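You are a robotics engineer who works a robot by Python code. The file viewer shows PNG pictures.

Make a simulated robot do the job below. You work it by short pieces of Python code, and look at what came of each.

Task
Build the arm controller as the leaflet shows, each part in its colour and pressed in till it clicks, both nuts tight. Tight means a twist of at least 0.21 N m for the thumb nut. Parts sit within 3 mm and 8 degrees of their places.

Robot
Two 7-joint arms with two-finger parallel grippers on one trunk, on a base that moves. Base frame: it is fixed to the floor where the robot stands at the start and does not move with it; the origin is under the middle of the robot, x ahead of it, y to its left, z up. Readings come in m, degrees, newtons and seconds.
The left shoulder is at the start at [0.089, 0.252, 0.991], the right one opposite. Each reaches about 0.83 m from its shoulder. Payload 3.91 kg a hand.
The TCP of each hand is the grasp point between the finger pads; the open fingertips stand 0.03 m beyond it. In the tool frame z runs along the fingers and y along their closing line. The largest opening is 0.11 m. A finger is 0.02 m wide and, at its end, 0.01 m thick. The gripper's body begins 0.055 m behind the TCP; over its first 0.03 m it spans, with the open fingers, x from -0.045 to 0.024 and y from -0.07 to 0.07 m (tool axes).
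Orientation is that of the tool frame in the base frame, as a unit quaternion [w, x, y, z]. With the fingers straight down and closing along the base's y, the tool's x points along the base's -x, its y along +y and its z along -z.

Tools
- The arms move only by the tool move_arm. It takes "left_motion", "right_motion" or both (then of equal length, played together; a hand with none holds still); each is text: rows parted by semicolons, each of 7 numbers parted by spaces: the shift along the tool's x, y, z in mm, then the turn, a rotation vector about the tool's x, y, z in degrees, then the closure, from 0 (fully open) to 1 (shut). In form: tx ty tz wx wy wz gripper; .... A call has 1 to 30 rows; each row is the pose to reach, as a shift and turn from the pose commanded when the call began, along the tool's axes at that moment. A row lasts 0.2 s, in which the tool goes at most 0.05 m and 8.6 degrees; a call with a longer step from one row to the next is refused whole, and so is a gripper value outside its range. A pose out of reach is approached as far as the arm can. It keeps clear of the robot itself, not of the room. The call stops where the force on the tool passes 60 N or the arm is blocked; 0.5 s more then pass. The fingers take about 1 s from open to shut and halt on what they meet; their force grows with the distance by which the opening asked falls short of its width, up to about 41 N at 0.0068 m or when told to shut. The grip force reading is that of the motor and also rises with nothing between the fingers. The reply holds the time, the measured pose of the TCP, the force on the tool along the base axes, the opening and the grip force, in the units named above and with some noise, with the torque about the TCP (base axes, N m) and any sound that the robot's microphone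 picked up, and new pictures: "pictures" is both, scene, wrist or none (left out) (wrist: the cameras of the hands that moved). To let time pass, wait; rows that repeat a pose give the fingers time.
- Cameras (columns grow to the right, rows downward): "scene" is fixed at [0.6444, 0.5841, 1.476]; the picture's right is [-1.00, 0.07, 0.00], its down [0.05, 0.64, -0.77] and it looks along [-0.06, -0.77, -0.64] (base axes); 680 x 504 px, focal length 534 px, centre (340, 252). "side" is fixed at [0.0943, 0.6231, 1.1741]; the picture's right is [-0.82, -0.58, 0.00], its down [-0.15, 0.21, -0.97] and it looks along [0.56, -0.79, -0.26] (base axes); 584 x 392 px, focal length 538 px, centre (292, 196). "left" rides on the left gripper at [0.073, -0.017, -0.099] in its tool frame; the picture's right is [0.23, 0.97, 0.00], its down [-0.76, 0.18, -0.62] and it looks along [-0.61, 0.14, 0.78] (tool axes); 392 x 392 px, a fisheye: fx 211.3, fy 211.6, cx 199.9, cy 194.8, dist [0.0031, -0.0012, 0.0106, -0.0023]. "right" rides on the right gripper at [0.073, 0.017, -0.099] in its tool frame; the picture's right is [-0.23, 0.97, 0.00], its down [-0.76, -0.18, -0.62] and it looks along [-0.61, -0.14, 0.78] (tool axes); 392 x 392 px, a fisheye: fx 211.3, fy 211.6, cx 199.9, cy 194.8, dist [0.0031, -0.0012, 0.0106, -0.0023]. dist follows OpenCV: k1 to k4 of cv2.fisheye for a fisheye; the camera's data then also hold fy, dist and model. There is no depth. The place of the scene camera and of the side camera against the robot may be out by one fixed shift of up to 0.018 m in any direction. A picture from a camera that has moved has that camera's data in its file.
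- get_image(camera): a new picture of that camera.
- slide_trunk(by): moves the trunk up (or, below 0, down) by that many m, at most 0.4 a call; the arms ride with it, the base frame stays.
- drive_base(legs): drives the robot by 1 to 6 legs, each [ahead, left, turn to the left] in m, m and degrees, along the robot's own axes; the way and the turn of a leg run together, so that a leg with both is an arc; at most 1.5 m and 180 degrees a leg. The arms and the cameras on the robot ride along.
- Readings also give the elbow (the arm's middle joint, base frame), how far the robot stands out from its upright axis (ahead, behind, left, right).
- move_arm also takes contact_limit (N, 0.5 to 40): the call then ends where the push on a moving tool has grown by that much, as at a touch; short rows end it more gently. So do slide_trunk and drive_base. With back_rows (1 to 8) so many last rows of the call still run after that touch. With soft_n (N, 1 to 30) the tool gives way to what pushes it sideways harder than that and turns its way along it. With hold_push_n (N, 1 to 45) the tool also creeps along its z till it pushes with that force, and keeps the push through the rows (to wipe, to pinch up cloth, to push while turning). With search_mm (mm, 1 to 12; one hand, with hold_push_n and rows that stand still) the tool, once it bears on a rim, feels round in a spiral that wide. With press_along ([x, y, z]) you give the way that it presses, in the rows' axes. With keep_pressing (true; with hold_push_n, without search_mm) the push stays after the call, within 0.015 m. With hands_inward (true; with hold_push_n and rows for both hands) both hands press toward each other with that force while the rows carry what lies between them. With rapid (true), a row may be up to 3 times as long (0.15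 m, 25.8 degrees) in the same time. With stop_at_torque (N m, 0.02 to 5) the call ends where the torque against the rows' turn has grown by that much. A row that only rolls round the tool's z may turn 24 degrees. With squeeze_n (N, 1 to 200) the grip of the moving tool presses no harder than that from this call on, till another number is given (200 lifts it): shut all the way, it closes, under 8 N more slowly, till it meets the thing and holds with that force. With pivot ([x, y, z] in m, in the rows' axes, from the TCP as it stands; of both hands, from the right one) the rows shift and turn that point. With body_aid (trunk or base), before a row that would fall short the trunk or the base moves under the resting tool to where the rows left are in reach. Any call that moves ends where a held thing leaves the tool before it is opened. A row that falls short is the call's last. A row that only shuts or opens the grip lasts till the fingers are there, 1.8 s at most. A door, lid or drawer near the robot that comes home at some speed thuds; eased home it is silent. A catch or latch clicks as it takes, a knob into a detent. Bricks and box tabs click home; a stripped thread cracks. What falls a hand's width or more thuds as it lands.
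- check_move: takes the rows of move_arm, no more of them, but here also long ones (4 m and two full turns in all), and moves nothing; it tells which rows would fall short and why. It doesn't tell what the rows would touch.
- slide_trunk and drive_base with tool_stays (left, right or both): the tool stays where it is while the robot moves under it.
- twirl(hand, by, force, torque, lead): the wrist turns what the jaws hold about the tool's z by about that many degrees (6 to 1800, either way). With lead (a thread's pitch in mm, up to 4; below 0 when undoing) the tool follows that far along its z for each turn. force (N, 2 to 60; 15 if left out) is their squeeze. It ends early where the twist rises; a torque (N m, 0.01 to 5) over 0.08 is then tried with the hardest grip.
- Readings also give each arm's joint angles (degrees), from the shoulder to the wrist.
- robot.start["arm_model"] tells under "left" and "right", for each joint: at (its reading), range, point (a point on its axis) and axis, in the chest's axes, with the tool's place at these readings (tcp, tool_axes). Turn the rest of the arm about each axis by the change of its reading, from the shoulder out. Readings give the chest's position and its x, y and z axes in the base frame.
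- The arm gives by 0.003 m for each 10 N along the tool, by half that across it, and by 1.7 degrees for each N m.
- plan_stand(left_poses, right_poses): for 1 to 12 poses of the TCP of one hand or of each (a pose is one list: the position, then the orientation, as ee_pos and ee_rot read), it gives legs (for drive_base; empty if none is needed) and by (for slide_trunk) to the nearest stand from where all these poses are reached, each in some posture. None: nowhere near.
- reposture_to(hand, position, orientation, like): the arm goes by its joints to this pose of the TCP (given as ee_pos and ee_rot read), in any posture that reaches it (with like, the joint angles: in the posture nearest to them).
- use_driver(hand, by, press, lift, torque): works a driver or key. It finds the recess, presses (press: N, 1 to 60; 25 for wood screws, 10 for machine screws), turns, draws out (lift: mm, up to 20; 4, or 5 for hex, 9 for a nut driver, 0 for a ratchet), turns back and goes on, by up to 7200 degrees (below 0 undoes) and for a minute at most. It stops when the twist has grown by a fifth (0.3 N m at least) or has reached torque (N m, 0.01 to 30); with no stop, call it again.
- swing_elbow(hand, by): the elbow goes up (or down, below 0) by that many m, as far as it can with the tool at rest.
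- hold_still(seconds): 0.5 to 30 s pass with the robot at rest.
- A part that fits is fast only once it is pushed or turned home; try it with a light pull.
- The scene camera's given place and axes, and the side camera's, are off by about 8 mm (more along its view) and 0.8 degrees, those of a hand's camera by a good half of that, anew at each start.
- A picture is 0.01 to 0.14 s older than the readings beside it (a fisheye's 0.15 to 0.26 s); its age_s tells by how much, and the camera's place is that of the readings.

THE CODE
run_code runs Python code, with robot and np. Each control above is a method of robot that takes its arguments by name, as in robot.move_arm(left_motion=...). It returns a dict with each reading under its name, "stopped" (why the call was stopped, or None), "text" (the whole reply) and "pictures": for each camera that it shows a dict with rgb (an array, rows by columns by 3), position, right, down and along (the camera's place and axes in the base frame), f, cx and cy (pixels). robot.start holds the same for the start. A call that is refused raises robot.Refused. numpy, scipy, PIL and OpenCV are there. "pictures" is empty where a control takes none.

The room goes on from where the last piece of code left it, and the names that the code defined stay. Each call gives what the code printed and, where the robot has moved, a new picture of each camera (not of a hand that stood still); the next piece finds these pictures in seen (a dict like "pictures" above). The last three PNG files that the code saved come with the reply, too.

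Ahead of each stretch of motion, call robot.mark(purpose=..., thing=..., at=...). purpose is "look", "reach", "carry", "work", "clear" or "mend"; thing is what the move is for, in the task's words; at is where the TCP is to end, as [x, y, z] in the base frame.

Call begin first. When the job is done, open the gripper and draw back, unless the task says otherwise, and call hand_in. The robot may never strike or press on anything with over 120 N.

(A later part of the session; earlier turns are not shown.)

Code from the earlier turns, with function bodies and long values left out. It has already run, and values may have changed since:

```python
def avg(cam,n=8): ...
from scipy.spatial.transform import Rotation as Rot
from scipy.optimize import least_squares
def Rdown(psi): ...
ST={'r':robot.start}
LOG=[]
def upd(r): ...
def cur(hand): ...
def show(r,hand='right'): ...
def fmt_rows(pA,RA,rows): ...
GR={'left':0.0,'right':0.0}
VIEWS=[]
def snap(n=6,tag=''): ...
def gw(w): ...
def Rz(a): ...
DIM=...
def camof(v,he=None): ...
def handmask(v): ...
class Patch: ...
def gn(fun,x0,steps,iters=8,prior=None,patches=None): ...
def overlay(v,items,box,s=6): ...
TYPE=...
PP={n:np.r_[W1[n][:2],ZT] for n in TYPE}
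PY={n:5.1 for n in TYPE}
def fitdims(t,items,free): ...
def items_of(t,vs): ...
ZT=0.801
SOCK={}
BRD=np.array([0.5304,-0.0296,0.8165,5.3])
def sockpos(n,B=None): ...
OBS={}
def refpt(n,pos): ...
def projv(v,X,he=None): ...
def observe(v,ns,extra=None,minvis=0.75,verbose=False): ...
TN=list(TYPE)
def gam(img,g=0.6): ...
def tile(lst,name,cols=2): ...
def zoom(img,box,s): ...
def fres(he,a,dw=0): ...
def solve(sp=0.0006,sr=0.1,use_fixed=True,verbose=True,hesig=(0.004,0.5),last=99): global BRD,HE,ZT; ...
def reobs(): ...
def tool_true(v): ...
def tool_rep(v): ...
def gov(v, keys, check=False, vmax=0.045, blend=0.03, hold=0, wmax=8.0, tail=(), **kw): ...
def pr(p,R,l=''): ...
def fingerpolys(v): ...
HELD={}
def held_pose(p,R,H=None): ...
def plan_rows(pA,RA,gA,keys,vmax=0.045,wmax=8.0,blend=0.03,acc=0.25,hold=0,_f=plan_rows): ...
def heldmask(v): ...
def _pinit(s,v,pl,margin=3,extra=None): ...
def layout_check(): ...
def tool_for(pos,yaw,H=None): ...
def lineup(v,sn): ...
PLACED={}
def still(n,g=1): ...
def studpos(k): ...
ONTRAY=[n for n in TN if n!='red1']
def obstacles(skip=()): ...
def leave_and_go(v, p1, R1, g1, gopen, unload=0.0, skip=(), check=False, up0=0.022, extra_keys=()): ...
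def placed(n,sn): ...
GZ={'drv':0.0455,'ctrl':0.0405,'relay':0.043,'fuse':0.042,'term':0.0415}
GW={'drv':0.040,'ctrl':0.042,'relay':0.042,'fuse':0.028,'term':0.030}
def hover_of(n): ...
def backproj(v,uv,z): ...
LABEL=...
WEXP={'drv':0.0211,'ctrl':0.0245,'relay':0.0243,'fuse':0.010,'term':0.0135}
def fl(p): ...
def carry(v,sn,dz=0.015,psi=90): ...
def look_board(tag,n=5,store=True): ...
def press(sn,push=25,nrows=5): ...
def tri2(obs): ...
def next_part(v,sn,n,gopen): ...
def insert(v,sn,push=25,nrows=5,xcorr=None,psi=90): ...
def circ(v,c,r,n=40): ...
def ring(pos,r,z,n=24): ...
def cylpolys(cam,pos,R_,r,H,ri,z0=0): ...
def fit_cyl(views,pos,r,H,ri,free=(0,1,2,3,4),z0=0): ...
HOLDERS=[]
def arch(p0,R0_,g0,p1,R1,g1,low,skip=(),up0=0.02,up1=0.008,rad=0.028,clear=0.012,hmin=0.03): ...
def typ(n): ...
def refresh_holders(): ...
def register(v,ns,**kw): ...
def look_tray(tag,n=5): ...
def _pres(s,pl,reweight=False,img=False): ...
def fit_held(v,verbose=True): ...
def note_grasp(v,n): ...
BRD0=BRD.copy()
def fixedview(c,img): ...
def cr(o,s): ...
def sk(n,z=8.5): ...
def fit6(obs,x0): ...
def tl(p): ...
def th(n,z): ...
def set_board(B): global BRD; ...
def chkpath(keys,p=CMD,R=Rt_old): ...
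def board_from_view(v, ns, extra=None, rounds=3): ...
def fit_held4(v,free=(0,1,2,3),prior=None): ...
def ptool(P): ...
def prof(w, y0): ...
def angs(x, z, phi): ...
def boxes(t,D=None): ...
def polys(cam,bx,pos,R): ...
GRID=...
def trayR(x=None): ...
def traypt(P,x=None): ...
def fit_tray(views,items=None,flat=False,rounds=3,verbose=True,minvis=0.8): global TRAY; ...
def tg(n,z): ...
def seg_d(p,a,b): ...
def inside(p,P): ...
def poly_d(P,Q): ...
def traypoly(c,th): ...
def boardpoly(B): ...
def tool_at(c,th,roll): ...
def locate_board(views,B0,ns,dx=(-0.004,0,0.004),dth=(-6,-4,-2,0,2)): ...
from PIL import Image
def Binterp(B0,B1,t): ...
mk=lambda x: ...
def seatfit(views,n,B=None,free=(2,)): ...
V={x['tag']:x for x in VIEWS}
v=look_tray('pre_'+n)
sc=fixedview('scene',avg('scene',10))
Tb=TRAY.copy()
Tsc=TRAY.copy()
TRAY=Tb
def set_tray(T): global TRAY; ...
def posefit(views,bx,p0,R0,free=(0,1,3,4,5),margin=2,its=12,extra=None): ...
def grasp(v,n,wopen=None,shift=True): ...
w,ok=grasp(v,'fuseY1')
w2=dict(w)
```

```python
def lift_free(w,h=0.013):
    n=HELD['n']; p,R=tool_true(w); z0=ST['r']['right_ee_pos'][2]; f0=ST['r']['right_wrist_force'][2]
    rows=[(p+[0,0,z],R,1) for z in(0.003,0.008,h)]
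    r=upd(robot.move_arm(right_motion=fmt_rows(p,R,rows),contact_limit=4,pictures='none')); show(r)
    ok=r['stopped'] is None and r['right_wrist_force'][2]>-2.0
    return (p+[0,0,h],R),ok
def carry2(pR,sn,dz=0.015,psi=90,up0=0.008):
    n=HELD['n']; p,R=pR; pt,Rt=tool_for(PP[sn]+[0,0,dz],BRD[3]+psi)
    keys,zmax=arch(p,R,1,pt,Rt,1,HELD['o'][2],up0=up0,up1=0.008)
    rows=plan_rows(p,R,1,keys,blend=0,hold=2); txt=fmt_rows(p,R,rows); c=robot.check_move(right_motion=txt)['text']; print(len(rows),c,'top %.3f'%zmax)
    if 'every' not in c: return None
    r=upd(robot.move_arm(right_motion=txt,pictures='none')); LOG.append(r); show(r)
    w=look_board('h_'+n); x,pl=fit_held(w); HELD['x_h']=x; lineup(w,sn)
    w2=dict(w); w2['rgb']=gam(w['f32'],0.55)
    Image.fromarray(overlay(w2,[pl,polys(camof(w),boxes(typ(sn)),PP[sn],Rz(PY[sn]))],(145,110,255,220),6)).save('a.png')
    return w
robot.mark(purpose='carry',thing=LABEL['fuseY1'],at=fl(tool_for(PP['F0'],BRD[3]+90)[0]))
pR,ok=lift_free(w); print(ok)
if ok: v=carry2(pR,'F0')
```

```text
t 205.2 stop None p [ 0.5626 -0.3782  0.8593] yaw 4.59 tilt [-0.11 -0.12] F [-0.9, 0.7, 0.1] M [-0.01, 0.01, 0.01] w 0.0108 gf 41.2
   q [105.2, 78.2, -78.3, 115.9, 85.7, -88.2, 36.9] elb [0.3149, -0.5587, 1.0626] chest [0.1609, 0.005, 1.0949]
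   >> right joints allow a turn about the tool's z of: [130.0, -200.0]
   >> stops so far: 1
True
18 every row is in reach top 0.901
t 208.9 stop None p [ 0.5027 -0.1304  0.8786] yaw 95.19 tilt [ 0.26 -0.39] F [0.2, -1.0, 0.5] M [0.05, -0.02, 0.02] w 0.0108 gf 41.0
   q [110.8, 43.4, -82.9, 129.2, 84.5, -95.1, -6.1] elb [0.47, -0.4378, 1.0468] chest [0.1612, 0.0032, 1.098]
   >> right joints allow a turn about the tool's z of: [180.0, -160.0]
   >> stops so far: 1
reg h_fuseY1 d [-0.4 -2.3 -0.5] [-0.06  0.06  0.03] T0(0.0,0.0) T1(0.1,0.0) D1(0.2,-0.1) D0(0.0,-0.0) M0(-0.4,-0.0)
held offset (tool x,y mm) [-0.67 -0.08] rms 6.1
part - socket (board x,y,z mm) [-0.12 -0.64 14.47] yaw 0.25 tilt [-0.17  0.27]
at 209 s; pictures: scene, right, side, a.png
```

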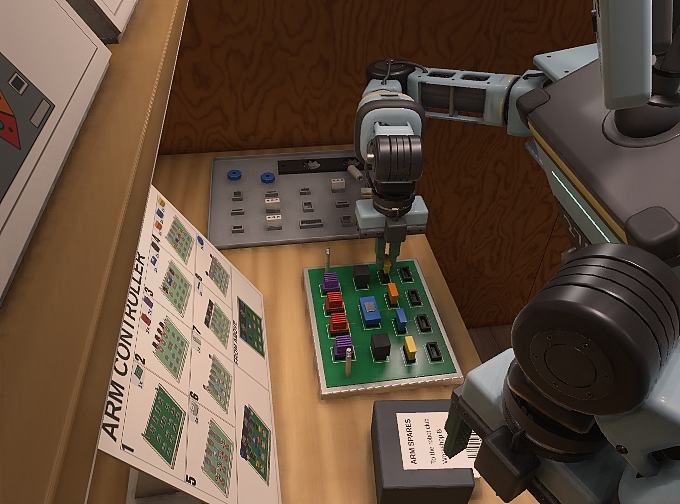

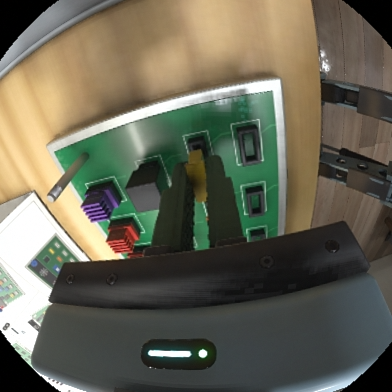

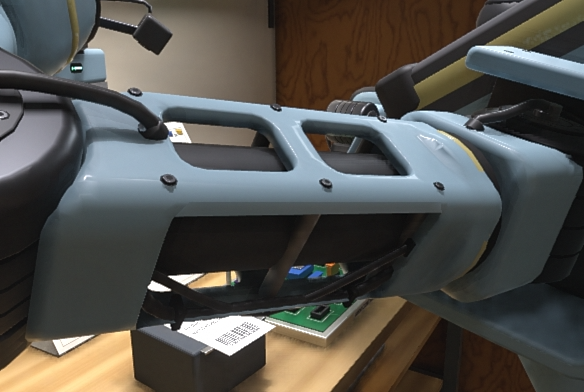

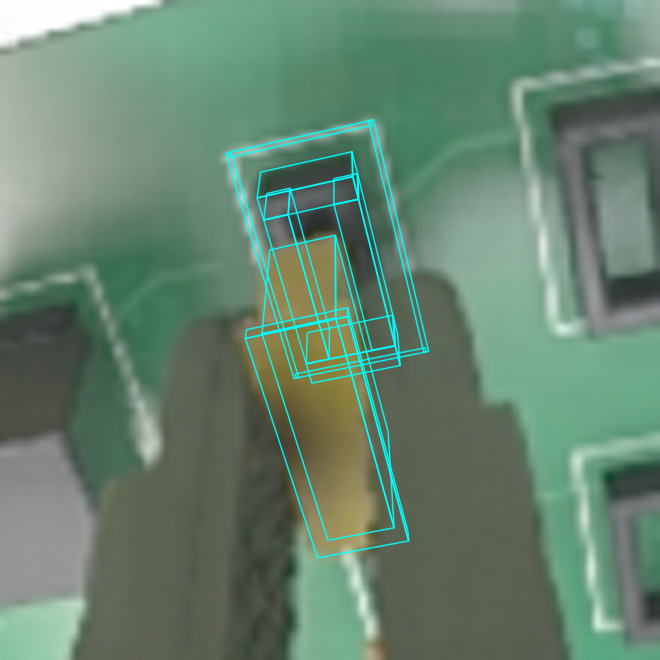

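```python
w,ok=insert(v,'F0'); print(ok)
```

```text
t 210.3 stop None p [ 0.5032 -0.1298  0.8694] yaw 95.27 tilt [0.24 0.09] F [-1.0, -0.8, 6.8] M [-0.02, 0.05, -0.02] w 0.0108 gf 41.2
   q [109.5, 43.7, -83.4, 129.3, 82.7, -94.0, -6.5] elb [0.4649, -0.4371, 1.0391] chest [0.1607, 0.0032, 1.0981]
   >> right joints allow a turn about the tool's z of: [180.0, -160.0]
   >> stops so far: 1
depth by the arm: 5.3
t 211.4 stop None p [ 0.5026 -0.1298  0.8649] yaw 95.19 tilt [ 0.57 -0.06] F [-1.9, -1.5, 24.2] M [-0.19, 0.07, -0.01] w 0.0108 gf 41.0
   q [108.8, 43.6, -83.8, 129.1, 81.6, -93.8, -6.5] elb [0.4662, -0.4342, 1.0396] chest [0.1599, 0.0031, 1.0985]
   >> right joints allow a turn about the tool's z of: [180.0, -160.0]
   >> heard: snap
   >> stops so far: 1
reg p_fuseY1 d [-0.7 -1.2 -0. ] [-0.03  0.06  0.1 ] T0(-0.0,0.0) T1(0.2,-0.0) D1(0.3,0.0) D0(0.1,-0.2) M0(-0.5,0.1)
part - socket (board x,y,z mm) [-0.41  0.31 -0.66] yaw 0.24 tilt [-0.52 -0.09]
True
at 211 s; pictures: scene, right, side
```

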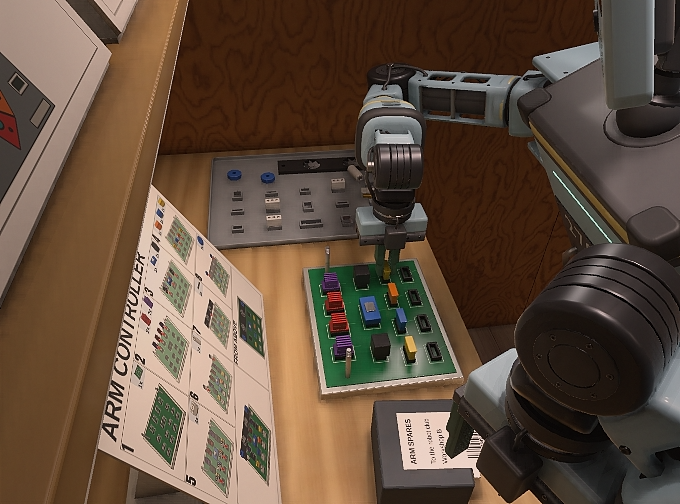

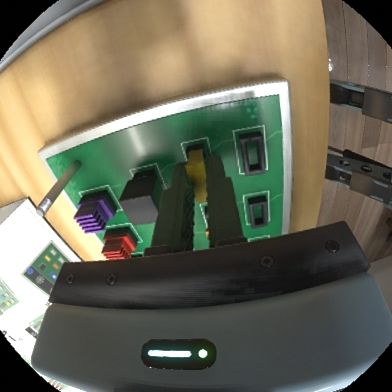

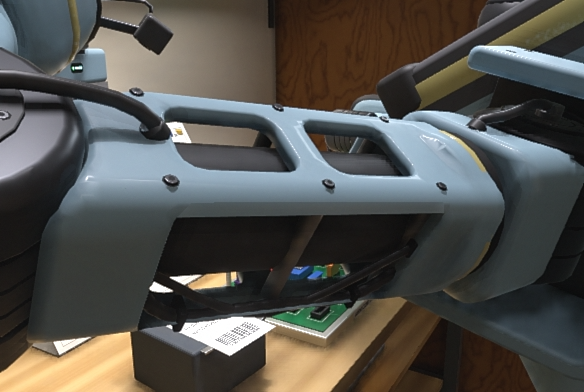

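```python
wF0=w
V={x['tag']:x for x in VIEWS}; va,vb=V['pre_fuseY1'],V['g_fuseY1']
print(boxes('term'))
am=robot.start['arm_model']['right']
print(am)
Image.fromarray(overlay(dict(va,rgb=gam(va['f32'],1.3)),[],(0,30,200,180),7)).save('a.png')
```

```text
[(0, 0, np.float64(29.80669664123037), np.float64(14.852570771709956), 0, np.float64(9.502289848967132), 0), (0, 0, np.float64(29.668958093949634), np.float64(13.95892083865582), np.float64(9.502289848967132), np.float64(26.24857727871388), 1)]
{'at': [48.99, 127.77, 24.43, 102.52, 138.7, -112.19, 26.87], 'range': [[-66.0, 170.0], [-23.0, 147.0], [-147.0, 147.0], [2.0, 144.0], [-164.0, 164.0], [-115.0, 115.0], [-172.0, 172.0]], 'point': [[0.02, -0.182, 0.0], [0.02, -0.252, 0.0], [-0.0261, -0.3309, 0.0401], [-0.1233, -0.5075, 0.1608], [-0.0911, -0.4878, 0.2564], [0.0014, -0.4003, 0.422], [0.0339, -0.4004, 0.3777]], 'axis': [[0.0, -1.0, 0.0], [-0.6561, 0.0, -0.7546], [-0.4622, -0.7905, 0.4019], [-0.8145, 0.5576, 0.1601], [0.4425, 0.4187, 0.793], [0.3643, -0.892, 0.2677], [0.5916, -0.0004, -0.8062]], 'slides': [False, False, False, False, False, False, False], 'tcp': [0.1138, -0.4004, 0.2689], 'tool_axes': [[-0.8062, -0.0002, -0.5916], [0.0001, 1.0, -0.0004], [0.5916, -0.0004, -0.8062]]}
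at 211 s; pictures: a.png
```

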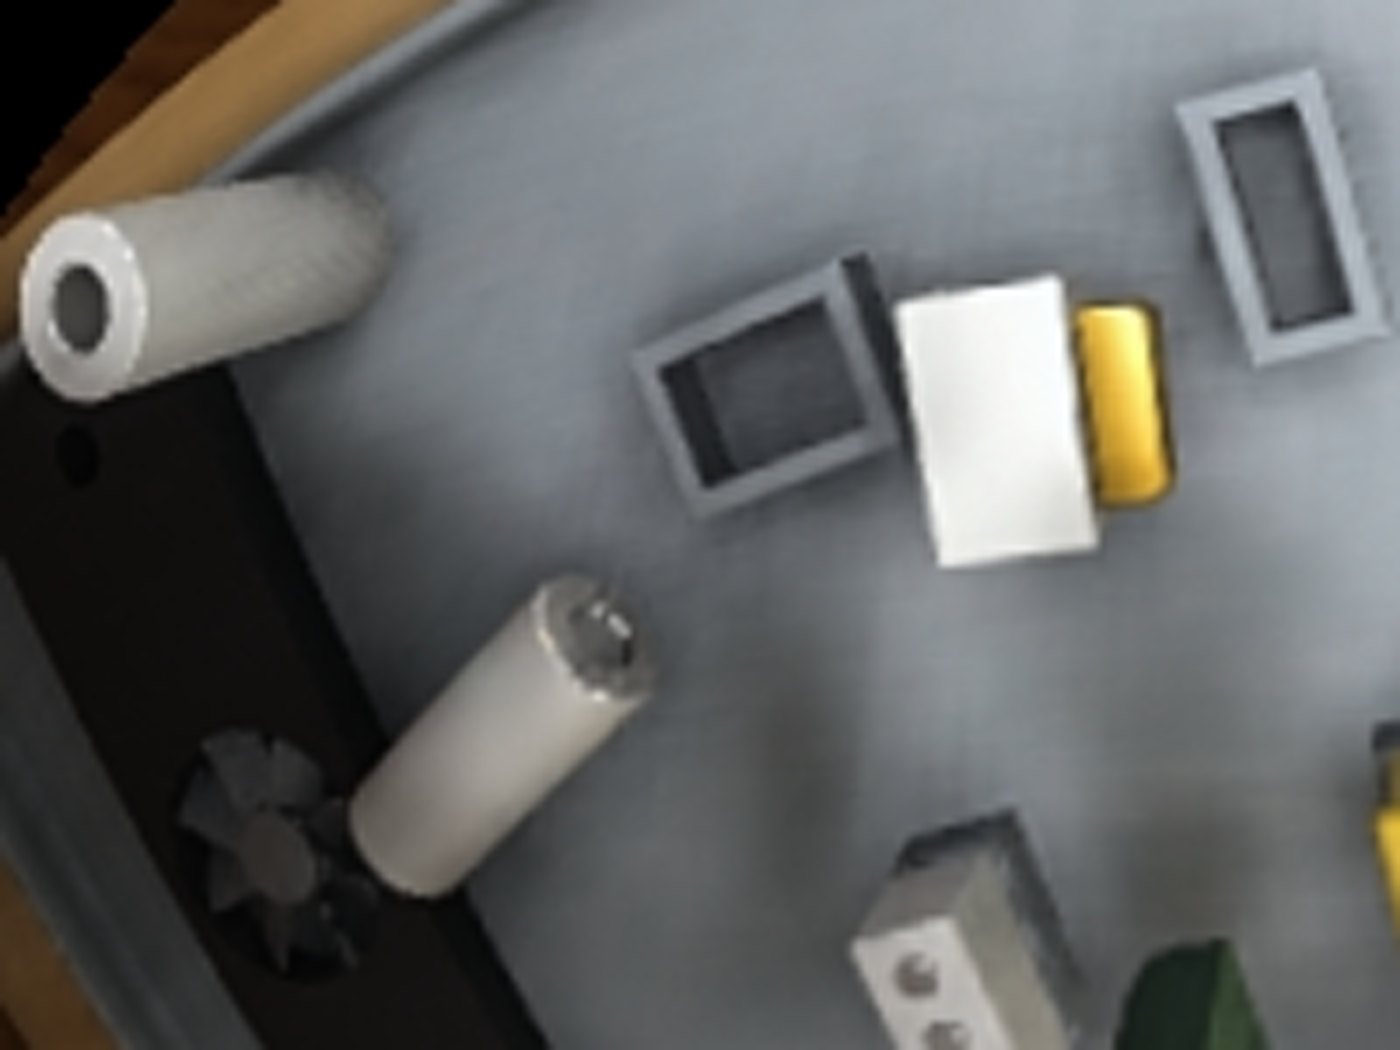

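```python
def totray(X): return trayR().T@(np.array(X)-TRAY[:3])*1000
register(vb,['term4']+HOLDERS,sp=0.0015,sr=0.12,store=False)
for uv in [(895,302),(1060,272),(1097,548),(940,568)]:
    print(totray(backproj(va,np.array(uv)/7+[0,30],ZT+0.014)).round(1))
# lying terminal: local z (pin->top) along -y, local x along x
R0_=Rz(TRAY[3]+8)@np.array([[1,0,0],[0,0,-1],[0,1,0]],float)
TBX=[(0,0,22,7,0,9.5,0),(0,0,29.7,14,9.5,26.2,1)]
p0=traypt((14,-78,7))
def lying_fit(views,p0,yaw,dims=True):
    def mk(w_,x):
        R_=Rz(yaw+x[2])@np.array([[1,0,0],[0,0,-1],[0,1,0]],float)
        bx=[(0,0,22+x[6],7,0+x[7],9.5,0),(0,0,29.7+x[3],14+x[4],9.5,26.2+x[5],1)]
        return polys(camof(w_),bx,p0+np.array([x[0],x[1],x[4]/2])/1000,R_)
    x=np.zeros(8)
    for rd in range(3):
        Ps=[(w_,Patch(w_,mk(w_,x),margin=3)) for w_ in views]
        x,e=gn(lambda x,rw:np.concatenate([P.res(mk(w_,x),rw) for w_,P in Ps]),x,[0.3]*8,12)
    return x,e,mk
C=np.array([backproj(va,np.array(uv)/7+[0,30],ZT+0.014) for uv in [(895,302),(1060,272),(1097,548),(940,568)]])
ax=(C[3]-C[0]+C[2]-C[1]); yw=np.degrees(np.arctan2(ax[1],ax[0])); p0=C.mean(0)+Rz(yw)@[0,0.01785,-0.007]; print(yw,totray(p0))
x,e,mk=lying_fit([va,vb],p0,yw); print(x.round(2),e)
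T2p=p0+np.array([x[0],x[1],0])/1000; T2yaw=yw+x[2]
Image.fromarray(np.hstack([overlay(dict(w_,rgb=gam(w_['f32'],1.3)),[mk(w_,x)],b,7) for w_,b in[(va,(85,45,185,135)),(vb,(62,50,162,140))]])).save('a.png')
Image.fromarray(np.hstack([overlay(dict(w_,rgb=gam(w_['f32'],0.9)),[],b,11) for w_,b in[(va,(40,105,100,165)),(vb,(20,118,80,178))]])).save('b.png')
```

```text
reg g_fuseY1 d [-0.6  1.3 -0.9] [ 0.17 -0.04 -0.07] term4(0.4,-0.3) H_fuseB(-0.2,-0.1) H_term2(-0.0,-0.1) H_ctrl(-0.1,0.3) H_red1(0.1,0.4) H_pur2(-0.1,-0.1)
[  -3.9 -100.    14. ]
[ -1.1 -82.6  14. ]
[ 28.4 -87.9  14. ]
[  25.3 -105.2   14. ]
-5.29192374582314 [ 15.2783 -76.3568   7.    ]
[ 0.04  0.72 -0.15 -0.45  0.84  0.9  -1.26  1.92] 8.114527997503977
at 211 s; pictures: a.png, b.png
```

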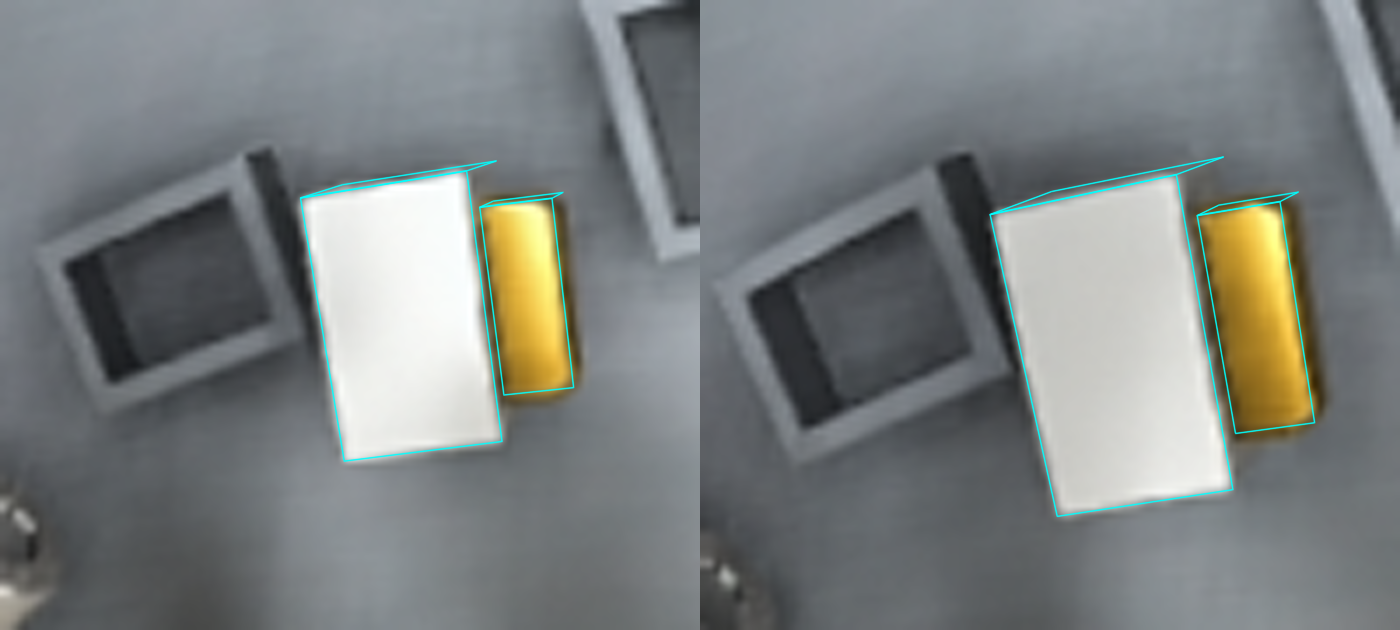

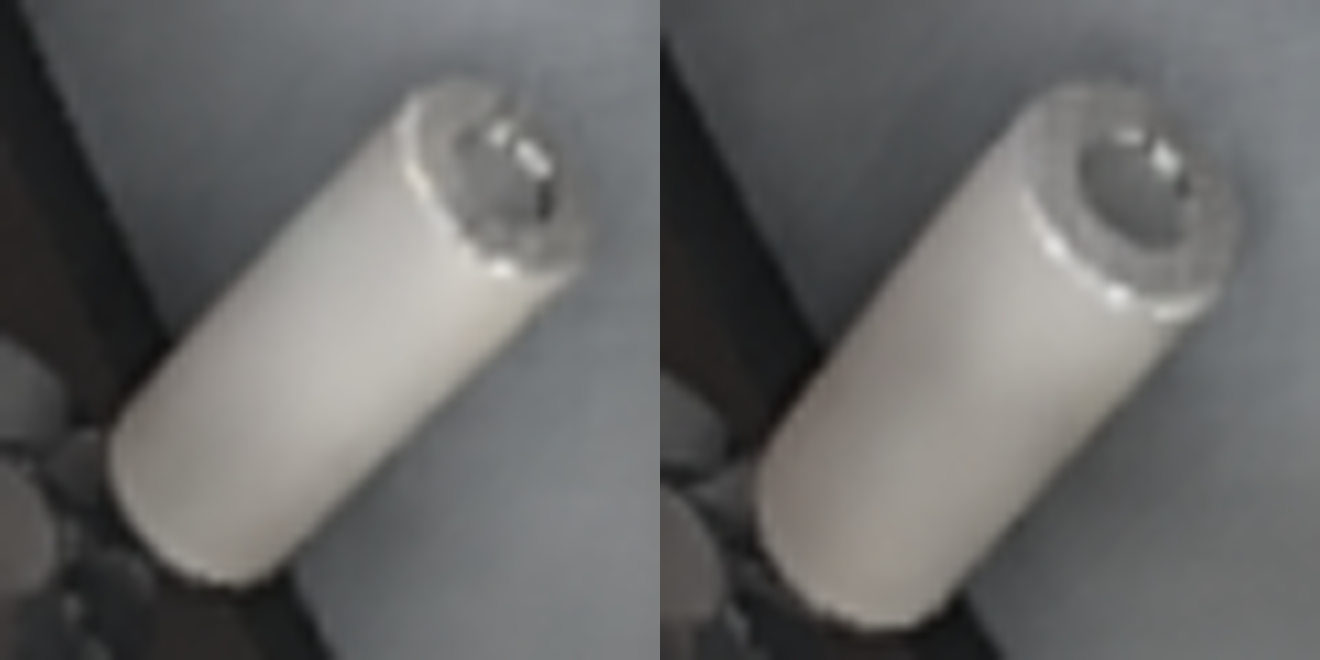

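```python
r=ST['r']; print([k for k in r if k.startswith('chest') or 'stands' in k], r['text'])
AM=robot.start['arm_model']['right']; QLO,QHI=np.array(AM['range']).T
def chest():
    r=ST['r']; k=[k for k in r if k.startswith('chest')]
    return np.array(r['chest position']),np.array([r[x] for x in k if x!='chest position']).reshape(3,3).T
def fk(q,C=None):
    c,Rc=C or chest(); R=np.eye(3); t=np.zeros(3); pts=[]
    for a,p,q0,qi in zip(AM['axis'],AM['point'],AM['at'],q):
        p=np.array(p); pts.append(c+Rc@(R@p+t)); a=np.array(a)/np.linalg.norm(a); Q=Rot.from_rotvec(a*np.radians(qi-q0)).as_matrix()
        t=R@(p-Q@p)+t; R=R@Q
    return c+Rc@(R@np.array(AM['tcp'])+t),Rc@R@np.array(AM['tool_axes']).T,np.array(pts)
p_,R_,pts=fk(r['right_joint angles']); print(p_,cur('right')[0],np.degrees(Rot.from_matrix(R_@cur('right')[1].T).as_rotvec()),pts[3])
def ik(p,R,q0,C=None,wq=0.0003):
    C=C or chest(); q0=np.clip(np.array(q0,float),QLO+1,QHI-1)
    def f(q):
        a,B,_=fk(q,C); return np.r_[(a-p)*100,Rot.from_matrix(B@R.T).as_rotvec()*20,(q-q0)*wq]
    s=least_squares(f,q0,bounds=(QLO+0.5,QHI-0.5)); a,B,pts=fk(s.x,C)
    return s.x.round(0),round(np.linalg.norm(a-p)*1000,1),round(np.degrees(np.linalg.norm(Rot.from_matrix(B@R.T).as_rotvec())),1),pts[3].round(3),pts[6].round(3)
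def Rtilt(d,a,camup):
    # fingers lean by a degrees toward the level direction d
    d=np.array([d[0],d[1],0.]); d/=np.linalg.norm(d); a=np.radians(a); Z=np.array([0,0,1.])
    z=np.sin(a)*d-np.cos(a)*Z; x=(np.cos(a)*d+np.sin(a)*Z)*(1 if camup else -1); return np.c_[x,np.cross(z,x),z]
q0=r['right_joint angles']; dT=Rz(T2yaw)@[0,1,0]; ex=Rz(BRD[3])@[1,0,0]
for a in(35,45):
  for cu in(False,True):
    R=Rtilt(dT,a,cu); P=traypt((12,-95,8))-R[:,2]*0.03; print('pick',a,cu,ik(P,R,q0))
for sn in('T0','T1','T3'):
  for b in(45,55):
    for sg in(1,-1):
      for cu in (True,False):
        R=Rtilt(sg*ex,b,cu); P=PP[sn]+[0,0,0.017]-R[:,2]*0.03; print(sn,b,'fingers point','ahead' if sg>0 else 'back','camup',cu,ik(P,R,q0))
```

```text
['stands out', 'chest position', 'chest axes'] clock: 211.4
left_ee_pos: [0.4883, 0.3867, 1.0811]
left_ee_rot: [0.003, -0.251, 0.968, -0.002]
left_wrist_force: [0.2, 0.6, 0.9]
left_mean force: [0.03, 0.09, -0.12]
left_moment: [0.02, -0.03, 0.01]
left_width: 0.1103
left_gripper_force: 0.1
left_joint angles: [134.6, 69.1, -72.7, 114.3, -71.7, 114.8, -104.9]
left_elbow: [0.2787, 0.5681, 1.1318]
right_ee_pos: [0.5026, -0.1298, 0.8649]
right_ee_rot: [-0.003, 0.738, -0.674, 0.004]
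right_wrist_force: [-1.9, -1.5, 24.2]
right_mean force: [-0.68, -1.14, 16.32]
right_moment: [-0.19, 0.07, -0.01]
right_width: 0.0108
right_gripper_force: 41.0
right_joint angles: [108.8, 43.6, -83.8, 129.1, 81.6, -93.8, -6.5]
right_elbow: [0.4662, -0.4342, 1.0396]
right joints allow a turn about the tool's z of: [180.0, -160.0]
trunk travel left (down, up): [-0.348, 0.166]
robot x, y, heading: [0.1045, 0.0022, 4.0]
stands out: [0.461, 0.307, 0.625, 0.526]
chest position: [0.1599, 0.0031, 1.0985]
chest axes: [[0.8589, 0.0597, -0.5087], [-0.0695, 0.9976, -0.0003], [0.5074, 0.0356, 0.861]]
heard: snap
stops so far: 1
[ 0.5034 -0.1306  0.8647] [ 0.5026 -0.1298  0.8649] [0.0494 0.0079 0.04  ] [ 0.4652 -0.4367  1.0383]
pick 35 False (array([111.,  98., -99., 107., 123., -65., -85.]), np.float64(0.0), np.float64(0.0), array([ 0.201, -0.581,  1.087]), array([ 0.495, -0.512,  0.945]))
pick 35 True (array([ 86.,  98., -76., 107., -54.,  62., -88.]), np.float64(0.0), np.float64(0.0), array([ 0.208, -0.581,  1.104]), array([ 0.495, -0.512,  0.946]))
pick 45 False (array([ 111.,   97., -103.,  100.,  136.,  -65.,  -98.]), np.float64(0.0), np.float64(0.0), array([ 0.204, -0.581,  1.084]), array([ 0.493, -0.534,  0.927]))
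pick 45 True (array([  89.,   97.,  -83.,  100.,  -40.,   63., -100.]), np.float64(0.0), np.float64(0.0), array([ 0.21 , -0.581,  1.097]), array([ 0.493, -0.534,  0.927]))
T0 45 fingers point ahead camup True (array([ 138.,    6., -133.,  143.,   48.,  -93.,  -31.]), np.float64(53.0), np.float64(11.0), array([ 0.519, -0.235,  1.169]), array([ 0.383, -0.081,  0.93 ]))
T0 45 fingers point ahead camup False (array([ 136.,    8., -132.,  143.,   47.,  -95.,  146.]), np.float64(53.1), np.float64(11.0), array([ 0.522, -0.247,  1.155]), array([ 0.383, -0.081,  0.93 ]))
T0 45 fingers point back camup True (array([ 111.,   35.,  -94.,  101.,  122., -101.,   66.]), np.float64(0.0), np.float64(0.0), array([ 0.49 , -0.395,  1.039]), array([ 0.581, -0.122,  0.952]))
T0 45 fingers point back camup False (array([  94.,   34.,  -72.,  101.,  112., -114., -106.]), np.float64(0.0), np.float64(0.0), array([ 0.472, -0.388,  0.967]), array([ 0.582, -0.122,  0.952]))
T0 55 fingers point ahead camup True (array([ 128.,   -6., -143.,  143.,   37., -114.,  -15.]), np.float64(49.9), np.float64(10.7), array([ 0.52 , -0.174,  1.107]), array([ 0.344, -0.092,  0.886]))
T0 55 fingers point ahead camup False (array([ 16.,  13., -50., 143., -52., -85.,  40.]), np.float64(49.9), np.float64(10.7), array([ 0.135, -0.305,  0.765]), array([ 0.344, -0.092,  0.886]))
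T0 55 fingers point back camup True (array([ 110.,   32.,  -96.,   93.,  128., -106.,   63.]), np.float64(0.0), np.float64(0.0), array([ 0.496, -0.379,  1.029]), array([ 0.6  , -0.121,  0.93 ]))
T0 55 fingers point back camup False (array([  98.,   32.,  -80.,   93.,  121., -114., -111.]), np.float64(0.0), np.float64(0.0), array([ 0.482, -0.378,  0.979]), array([ 0.6 , -0.12,  0.93]))
T1 45 fingers point ahead camup True (array([ 136.,   -0., -126.,  143.,   50.,  -97.,  -29.]), np.float64(26.3), np.float64(5.7), array([ 0.518, -0.2  ,  1.16 ]), array([ 0.357, -0.049,  0.942]))
T1 45 fingers point ahead camup False (array([ 116.,   12., -114.,  143.,   39., -114.,  132.]), np.float64(26.4), np.float64(5.7), array([ 0.526, -0.265,  1.048]), array([ 0.357, -0.049,  0.942]))
T1 45 fingers point back camup True (array([111.,  26., -94.,  97., 123., -99.,  71.]), np.float64(0.0), np.float64(0.0), array([ 0.509, -0.346,  1.033]), array([ 0.576, -0.062,  0.952]))
T1 45 fingers point back camup False (array([  93.,   24.,  -71.,   97.,  111., -114., -101.]), np.float64(0.0), np.float64(0.0), array([ 0.487, -0.337,  0.953]), array([ 0.576, -0.062,  0.952]))
T1 55 fingers point ahead camup True (array([ 128.,   -6., -131.,  143.,   40., -114.,  -22.]), np.float64(24.5), np.float64(5.4), array([ 0.519, -0.169,  1.109]), array([ 0.331, -0.054,  0.913]))
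T1 55 fingers point ahead camup False (array([ 16.,   3., -54., 143., -54., -88.,  31.]), np.float64(24.5), np.float64(5.4), array([ 0.125, -0.245,  0.762]), array([ 0.331, -0.054,  0.913]))
T1 55 fingers point back camup True (array([ 109.,   24.,  -95.,   89.,  129., -104.,   67.]), np.float64(0.0), np.float64(0.0), array([ 0.511, -0.331,  1.02 ]), array([ 0.595, -0.061,  0.93 ]))
T1 55 fingers point back camup False (array([  95.,   23.,  -76.,   89.,  119., -114., -105.]), np.float64(0.0), np.float64(0.0), array([ 0.492, -0.328,  0.96 ]), array([ 0.595, -0.061,  0.93 ]))
T3 45 fingers point ahead camup True (array([ 126.,   -8., -113.,  133.,   50., -105.,  -37.]), np.float64(0.0), np.float64(0.0), array([ 0.514, -0.149,  1.109]), array([0.333, 0.037, 0.952]))
T3 45 fingers point ahead camup False (array([ 114.,   -4., -108.,  133.,   42., -114.,  133.]), np.float64(0.0), np.float64(0.0), array([ 0.517, -0.174,  1.044]), array([0.333, 0.037, 0.952]))
T3 45 fingers point back camup True (array([108.,   7., -90.,  82., 122., -98.,  77.]), np.float64(0.0), np.float64(0.0), array([ 0.521, -0.235,  1.016]), array([0.566, 0.057, 0.952]))
T3 45 fingers point back camup False (array([  95.,    5.,  -72.,   82.,  107., -111.,  -97.]), np.float64(0.0), np.float64(0.0), array([ 0.499, -0.226,  0.951]), array([0.566, 0.057, 0.952]))
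T3 55 fingers point ahead camup True (array([ 127.,  -15., -119.,  132.,   46., -111.,  -30.]), np.float64(0.0), np.float64(0.0), array([ 0.5  , -0.113,  1.109]), array([0.315, 0.035, 0.93 ]))
T3 55 fingers point ahead camup False (array([  46.,   -0.,  -78.,  132.,  -43., -114.,   53.]), np.float64(0.0), np.float64(0.0), array([ 0.288, -0.21 ,  0.77 ]), array([0.315, 0.035, 0.93 ]))
T3 55 fingers point back camup True (array([ 105.,    5.,  -91.,   74.,  128., -104.,   73.]), np.float64(0.0), np.float64(0.0), array([ 0.516, -0.222,  1.   ]), array([0.584, 0.059, 0.93 ]))
T3 55 fingers point back camup False (array([  94.,    3.,  -73.,   74.,  114., -114., -101.]), np.float64(0.0), np.float64(0.0), array([ 0.495, -0.215,  0.946]), array([0.584, 0.059, 0.93 ]))
at 211 s; pictures: none, as the robot has not moved
```

```python
def next_part(v,sn,n,gopen):
    placed(HELD['n'],sn)
    robot.mark(purpose='reach',thing=LABEL[n],at=fl(PP[n]+[0,0,GZ[TYPE[n]]]))
    r=leave_and_go(v,hover_of(n),Rdown(PY[n]),gw(GW[TYPE[n]]),gw(gopen),unload=0.012,skip=(sn,))
    if r is None: return None
    show(r); w=look_tray('pre_'+n); pr(*tool_true(w),'true'); print('aim',hover_of(n)); return w
DIM['term']['H']=27.3; DIM['term']['by']=14.4
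v=next_part(wF0,'F0','term4',0.024)
w2=dict(v); w2['rgb']=gam(v['f32'],0.8)
Image.fromarray(overlay(w2,[polys(camof(v),boxes(typ(k)),PP[k],Rz(PY[k])) for k in ONTRAY+HOLDERS],(0,0,392,280),3.5)).save('a.png')
```

```text
21 rows, top 0.900 every row is in reach
t 216.1 stop None p [ 0.5666 -0.4385  0.8705] yaw 4.70 tilt [-0.68 -0.14] F [0.1, 0.1, -0.9] M [0.02, 0.01, 0.03] w 0.0298 gf 0.1
   q [101.7, 82.5, -73.9, 109.1, 87.1, -88.9, 25.6] elb [0.2924, -0.5649, 1.0722] chest [0.1602, 0.0032, 1.0967]
   >> right joints allow a turn about the tool's z of: [140.0, -190.0]
   >> stops so far: 1
reg pre_term4 d [-0.8  1.8 -0.3] [ 0.01  0.01 -0.13] term4(0.3,-0.0) H_fuseB(-0.1,-0.2) H_fuseY1(0.0,-0.3) H_term2(0.2,-0.0) H_rel2(0.0,0.0) H_ctrl(-0.4,0.2) H_red1(-0.0,0.3) H_pur2(-0.1,-0.0)
true [ 0.5671 -0.4379  0.8704] yaw 4.59 tilt [-0.62 -0.04]
aim [ 0.569  -0.4376  0.8686]
at 216 s; pictures: scene, right, side, a.png
```

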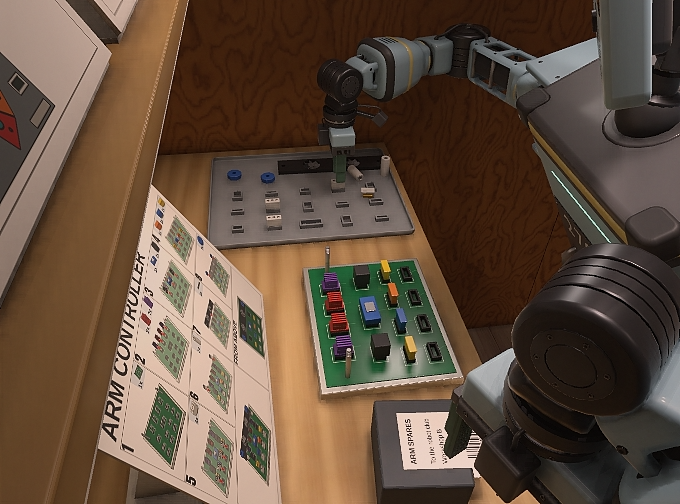

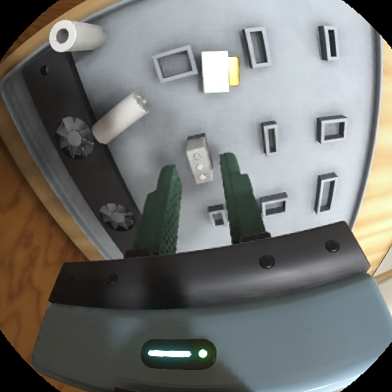

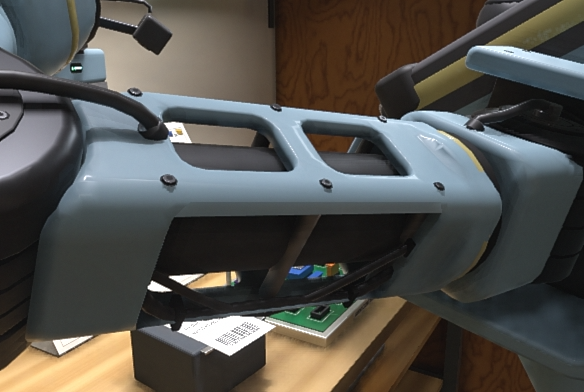

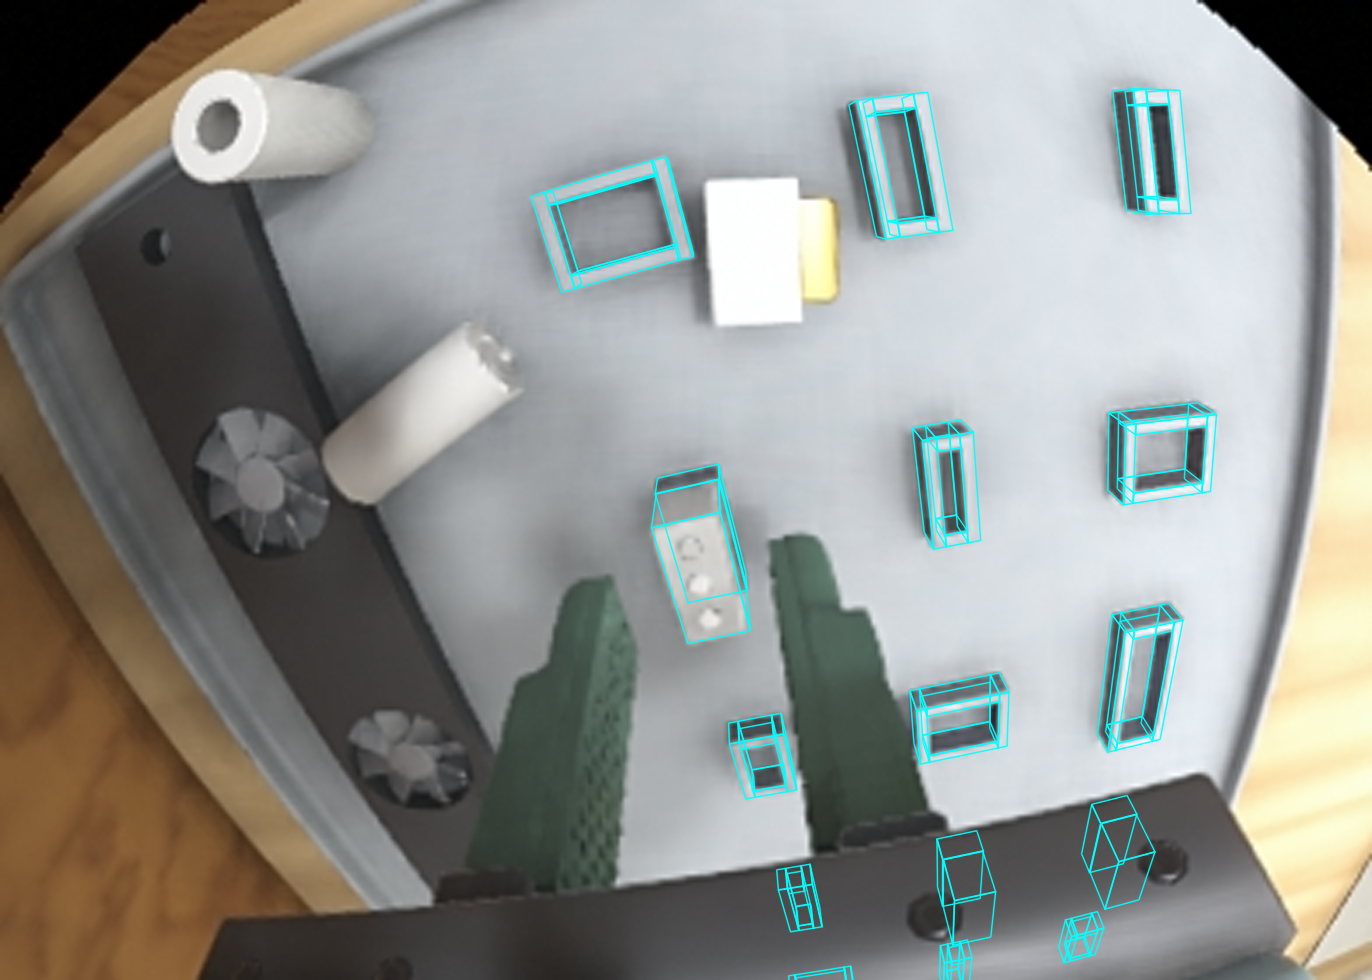

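```python
WEXP['term']=0.014
w,ok=grasp(v,'term4'); print(ok)
wd=ST['r']['right_width']
if HELD['o'][2]>0.0435 and 0.0125<wd<0.0152:
    robot.mark(purpose='carry',thing=LABEL['term4'],at=fl(tool_for(PP['T3'],BRD[3]+90)[0]))
    pR,ok=lift_free(w); print(ok)
    if ok: v=carry2(pR,'T3')
```

```text
part shift [-0.02 -0.26]
t 217.7 stop None p [ 0.5682 -0.4386  0.8475] yaw 4.70 tilt [ 0.24 -0.22] F [-0.8, -0.8, 0.2] M [0.0, 0.02, 0.02] w 0.0131 gf 40.3
   q [99.1, 82.3, -75.1, 108.9, 85.0, -84.8, 25.8] elb [0.2908, -0.5658, 1.0654] chest [0.1602, 0.0032, 1.0967]
   >> right joints allow a turn about the tool's z of: [140.0, -190.0]
   >> stops so far: 1
reg g_term4 d [-1.  -0.1  0.8] [-0.   -0.02 -0.14] H_fuseB(-0.2,-0.2) H_fuseY1(0.1,-0.3) H_term2(0.2,-0.0) H_ctrl(-0.4,0.2) H_red1(0.0,0.3) H_pur1(0.1,0.1) H_pur2(-0.0,0.0)
in hand [ 0.33  0.29 45.36] pitch -0.34
held offset (tool x,y mm) [0.  0.3] rms 8.3
False
t 218.7 stop None p [ 0.5688 -0.4392  0.8606] yaw 4.70 tilt [ 0.24 -0.22] F [0.5, -0.1, 0.7] M [-0.01, -0.02, 0.01] w 0.0131 gf 41.0
   q [100.0, 82.6, -73.9, 109.2, 85.8, -86.6, 25.6] elb [0.2868, -0.5652, 1.0678] chest [0.1602, 0.0033, 1.0967]
   >> right joints allow a turn about the tool's z of: [140.0, -190.0]
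   >> stops so far: 1
True
18 every row is in reach top 0.926
t 222.4 stop None p [0.4483 0.0461 0.8799] yaw 95.11 tilt [-0.43  0.55] F [0.0, 0.1, -0.1] M [-0.02, -0.02, 0.05] w 0.0131 gf 41.1
   q [112.5, 10.4, -85.7, 117.2, 84.2, -95.3, 15.0] elb [0.5267, -0.2548, 1.041] chest [0.1607, 0.0032, 1.0944]
   >> right joints allow a turn about the tool's z of: [160.0, -180.0]
   >> stops so far: 1
reg h_term4 d [ 0.4 -2.2 -0.4] [-0.04  0.16  0.1 ] T1(-0.1,0.1) T2(0.1,0.1) D2(0.1,-0.0) D3(0.2,-0.1) D1(0.0,0.2) M1(0.9,-0.3) M2(-0.1,0.1) F3(0.0,0.2) F2(-0.2,-0.1) F1(-0.6,-0.4)
held offset (tool x,y mm) [-0.51 -0.04] rms 8.4
part - socket (board x,y,z mm) [-0.51 -1.04 16.59] yaw 0.23 tilt [ 0.58 -0.42]
at 222 s; pictures: scene, right, side, a.png
```

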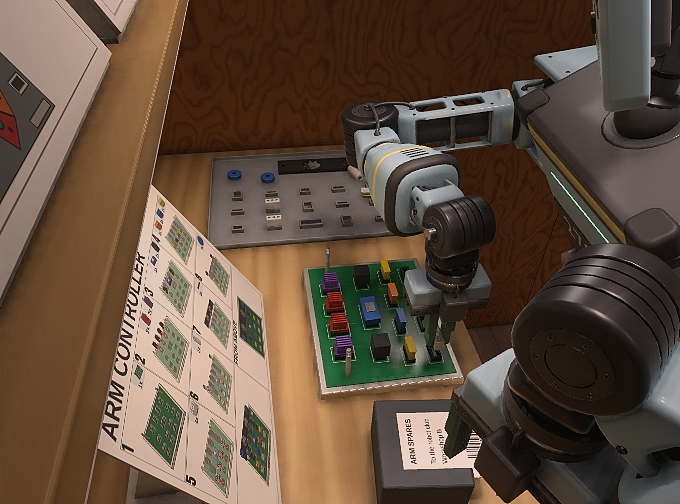

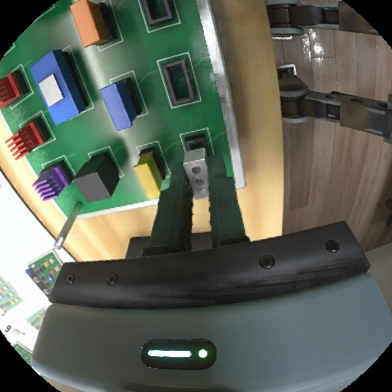

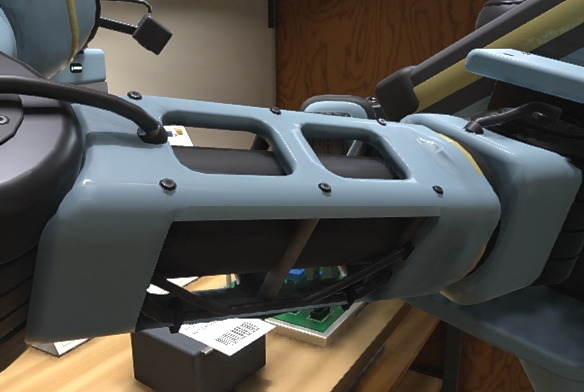

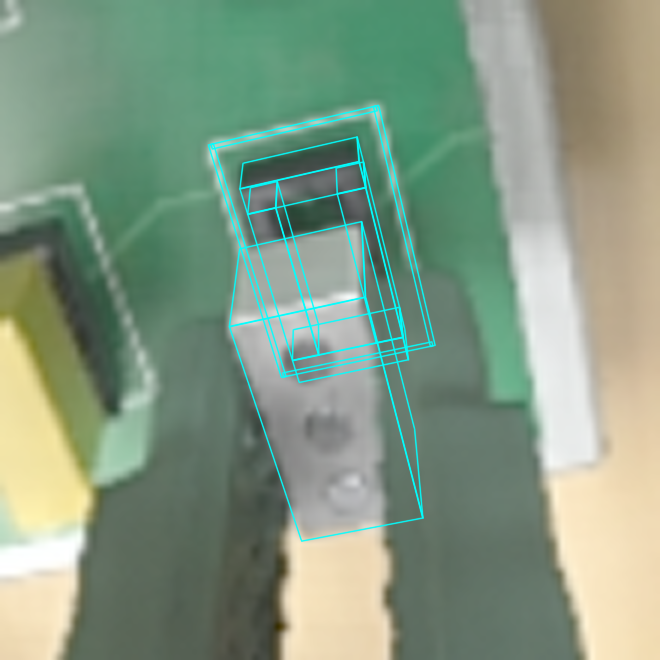

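```python
WEXP['term']=0.0131; DIM['term']['by']=14.0
vT3=v
w,ok=insert(v,'T3'); print(ok)
for n in ['M1','M2','D1','D2','D3','F1','F2','F3']: print(n,seatfit([vT3],n))
```

```text
t 223.7 stop None p [0.4475 0.047  0.8698] yaw 94.62 tilt [0.15 0.33] F [-1.7, 0.2, 5.4] M [0.05, 0.09, 0.02] w 0.0131 gf 41.2
   q [111.8, 9.9, -87.1, 116.7, 82.5, -95.0, 15.5] elb [0.5284, -0.2513, 1.0323] chest [0.1603, 0.0031, 1.0945]
   >> right joints allow a turn about the tool's z of: [160.0, -180.0]
   >> stops so far: 1
depth by the arm: 6.5
t 224.8 stop None p [0.4467 0.0467 0.8639] yaw 94.62 tilt [0.4 0.1] F [-2.5, -2.2, 26.6] M [-0.26, 0.05, -0.01] w 0.0129 gf 41.5
   q [111.2, 9.9, -87.7, 116.5, 81.6, -94.8, 15.4] elb [0.525, -0.2515, 1.0333] chest [0.1598, 0.0025, 1.096]
   >> right joints allow a turn about the tool's z of: [160.0, -180.0]
   >> heard: snap
   >> stops so far: 1
reg p_term4 d [-0.6 -2.1  0.4] [-0.03  0.3  -0.05] T2(-0.0,0.3) D2(0.1,-0.0) D3(0.3,-0.1) M1(1.2,-0.4) M2(-0.0,0.2) F3(-0.0,0.2) F2(-0.3,-0.0) F1(-0.5,-0.4)
part - socket (board x,y,z mm) [-0.07 -0.16 -0.19] yaw -0.22 tilt [-0.1   0.33]
True
M1 (array([1.31]), np.float64(8.8), [np.float64(1.04)])
M2 (array([-0.19]), np.float64(5.3), [np.float64(1.05)])
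D1 (array([0.71]), np.float64(6.6), [np.float64(0.58)])
D2 (array([0.52]), np.float64(8.9), [np.float64(1.08)])
D3 (array([0.2]), np.float64(8.6), [np.float64(1.06)])
F1 (array([-0.63]), np.float64(6.8), [np.float64(1.03)])
F2 (array([0.26]), np.float64(7.0), [np.float64(1.05)])
F3 (array([0.18]), np.float64(6.5), [np.float64(0.84)])
at 225 s; pictures: scene, right, side
```

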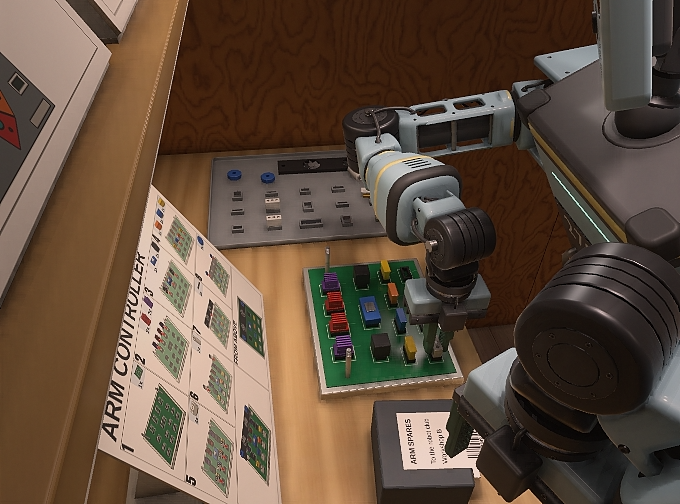

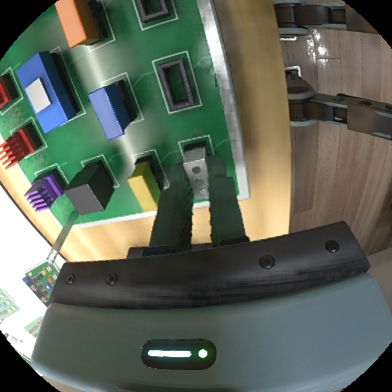

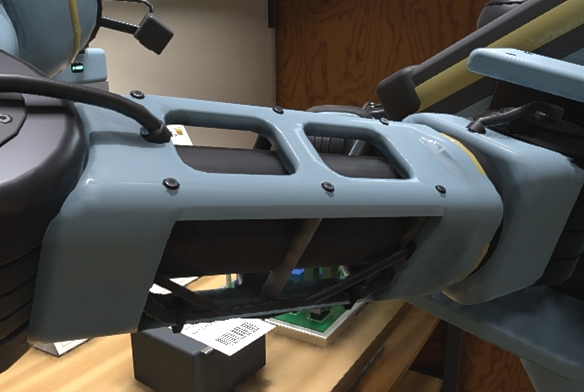

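```python
wT3=w
sc=fixedview('scene',avg('scene',10))
def ov(v_,B,n,pad=14,z=7):
    pl=polys(camof(v_),boxes(SOCK[n][2]+'+'+PLACED[n]),sockpos(n,B),Rz(B[3])); U=np.vstack([q for _,q in pl]); c=(U.min(0)+U.max(0))/2
    b=(int(max(c[0]-50,0)),int(c[1]-55)); b=(b[0],b[1],b[0]+100,b[1]+110)
    g=dict(v_,rgb=gam(v_['f32'],0.7)); return overlay(g,[pl],b,z),overlay(g,[],b,z)
a1,a2=ov(vT3,BRD,'M1'); b1,b2=ov(V['h_fuseY2'],BRD0,'M1')
Image.fromarray(np.hstack([a1,b1])).save('a.png'); Image.fromarray(np.hstack([a2,b2])).save('b.png')
print(seatfit([vT3,sc],'M1',free=(0,1,2,3,4,5)), seatfit([vT3,sc],'M1',free=(0,1,2)), seatfit([vT3],'M1',free=(0,1,2,3,4,5)))
print(seatfit([V['h_fuseY2'],V['h_fuseB']],'M1',BRD0,free=(0,1,2,3,4,5)),seatfit([V['h_fuseY2'],V['h_fuseB']],'M1',BRD0,free=(0,1,2)))
```

```text
(array([ 1.03, -0.03,  0.21,  0.13, -0.37,  1.46]), np.float64(8.4), [np.float64(1.04), np.float64(1.1)]) (array([ 0.8, -0. ,  0.3]), np.float64(8.6), [np.float64(1.04), np.float64(1.1)]) (array([0.76, 0.46, 0.23, 1.55, 0.24, 2.42]), np.float64(8.6), [np.float64(1.04)])
(array([ 1.3 ,  0.24, -0.83, -0.42, -2.14,  0.18]), np.float64(6.4), [np.float64(1.04), np.float64(1.04)]) (array([ 0.31,  0.38, -0.58]), np.float64(6.7), [np.float64(1.04), np.float64(1.04)])
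at 225 s; pictures: a.png, b.png
```

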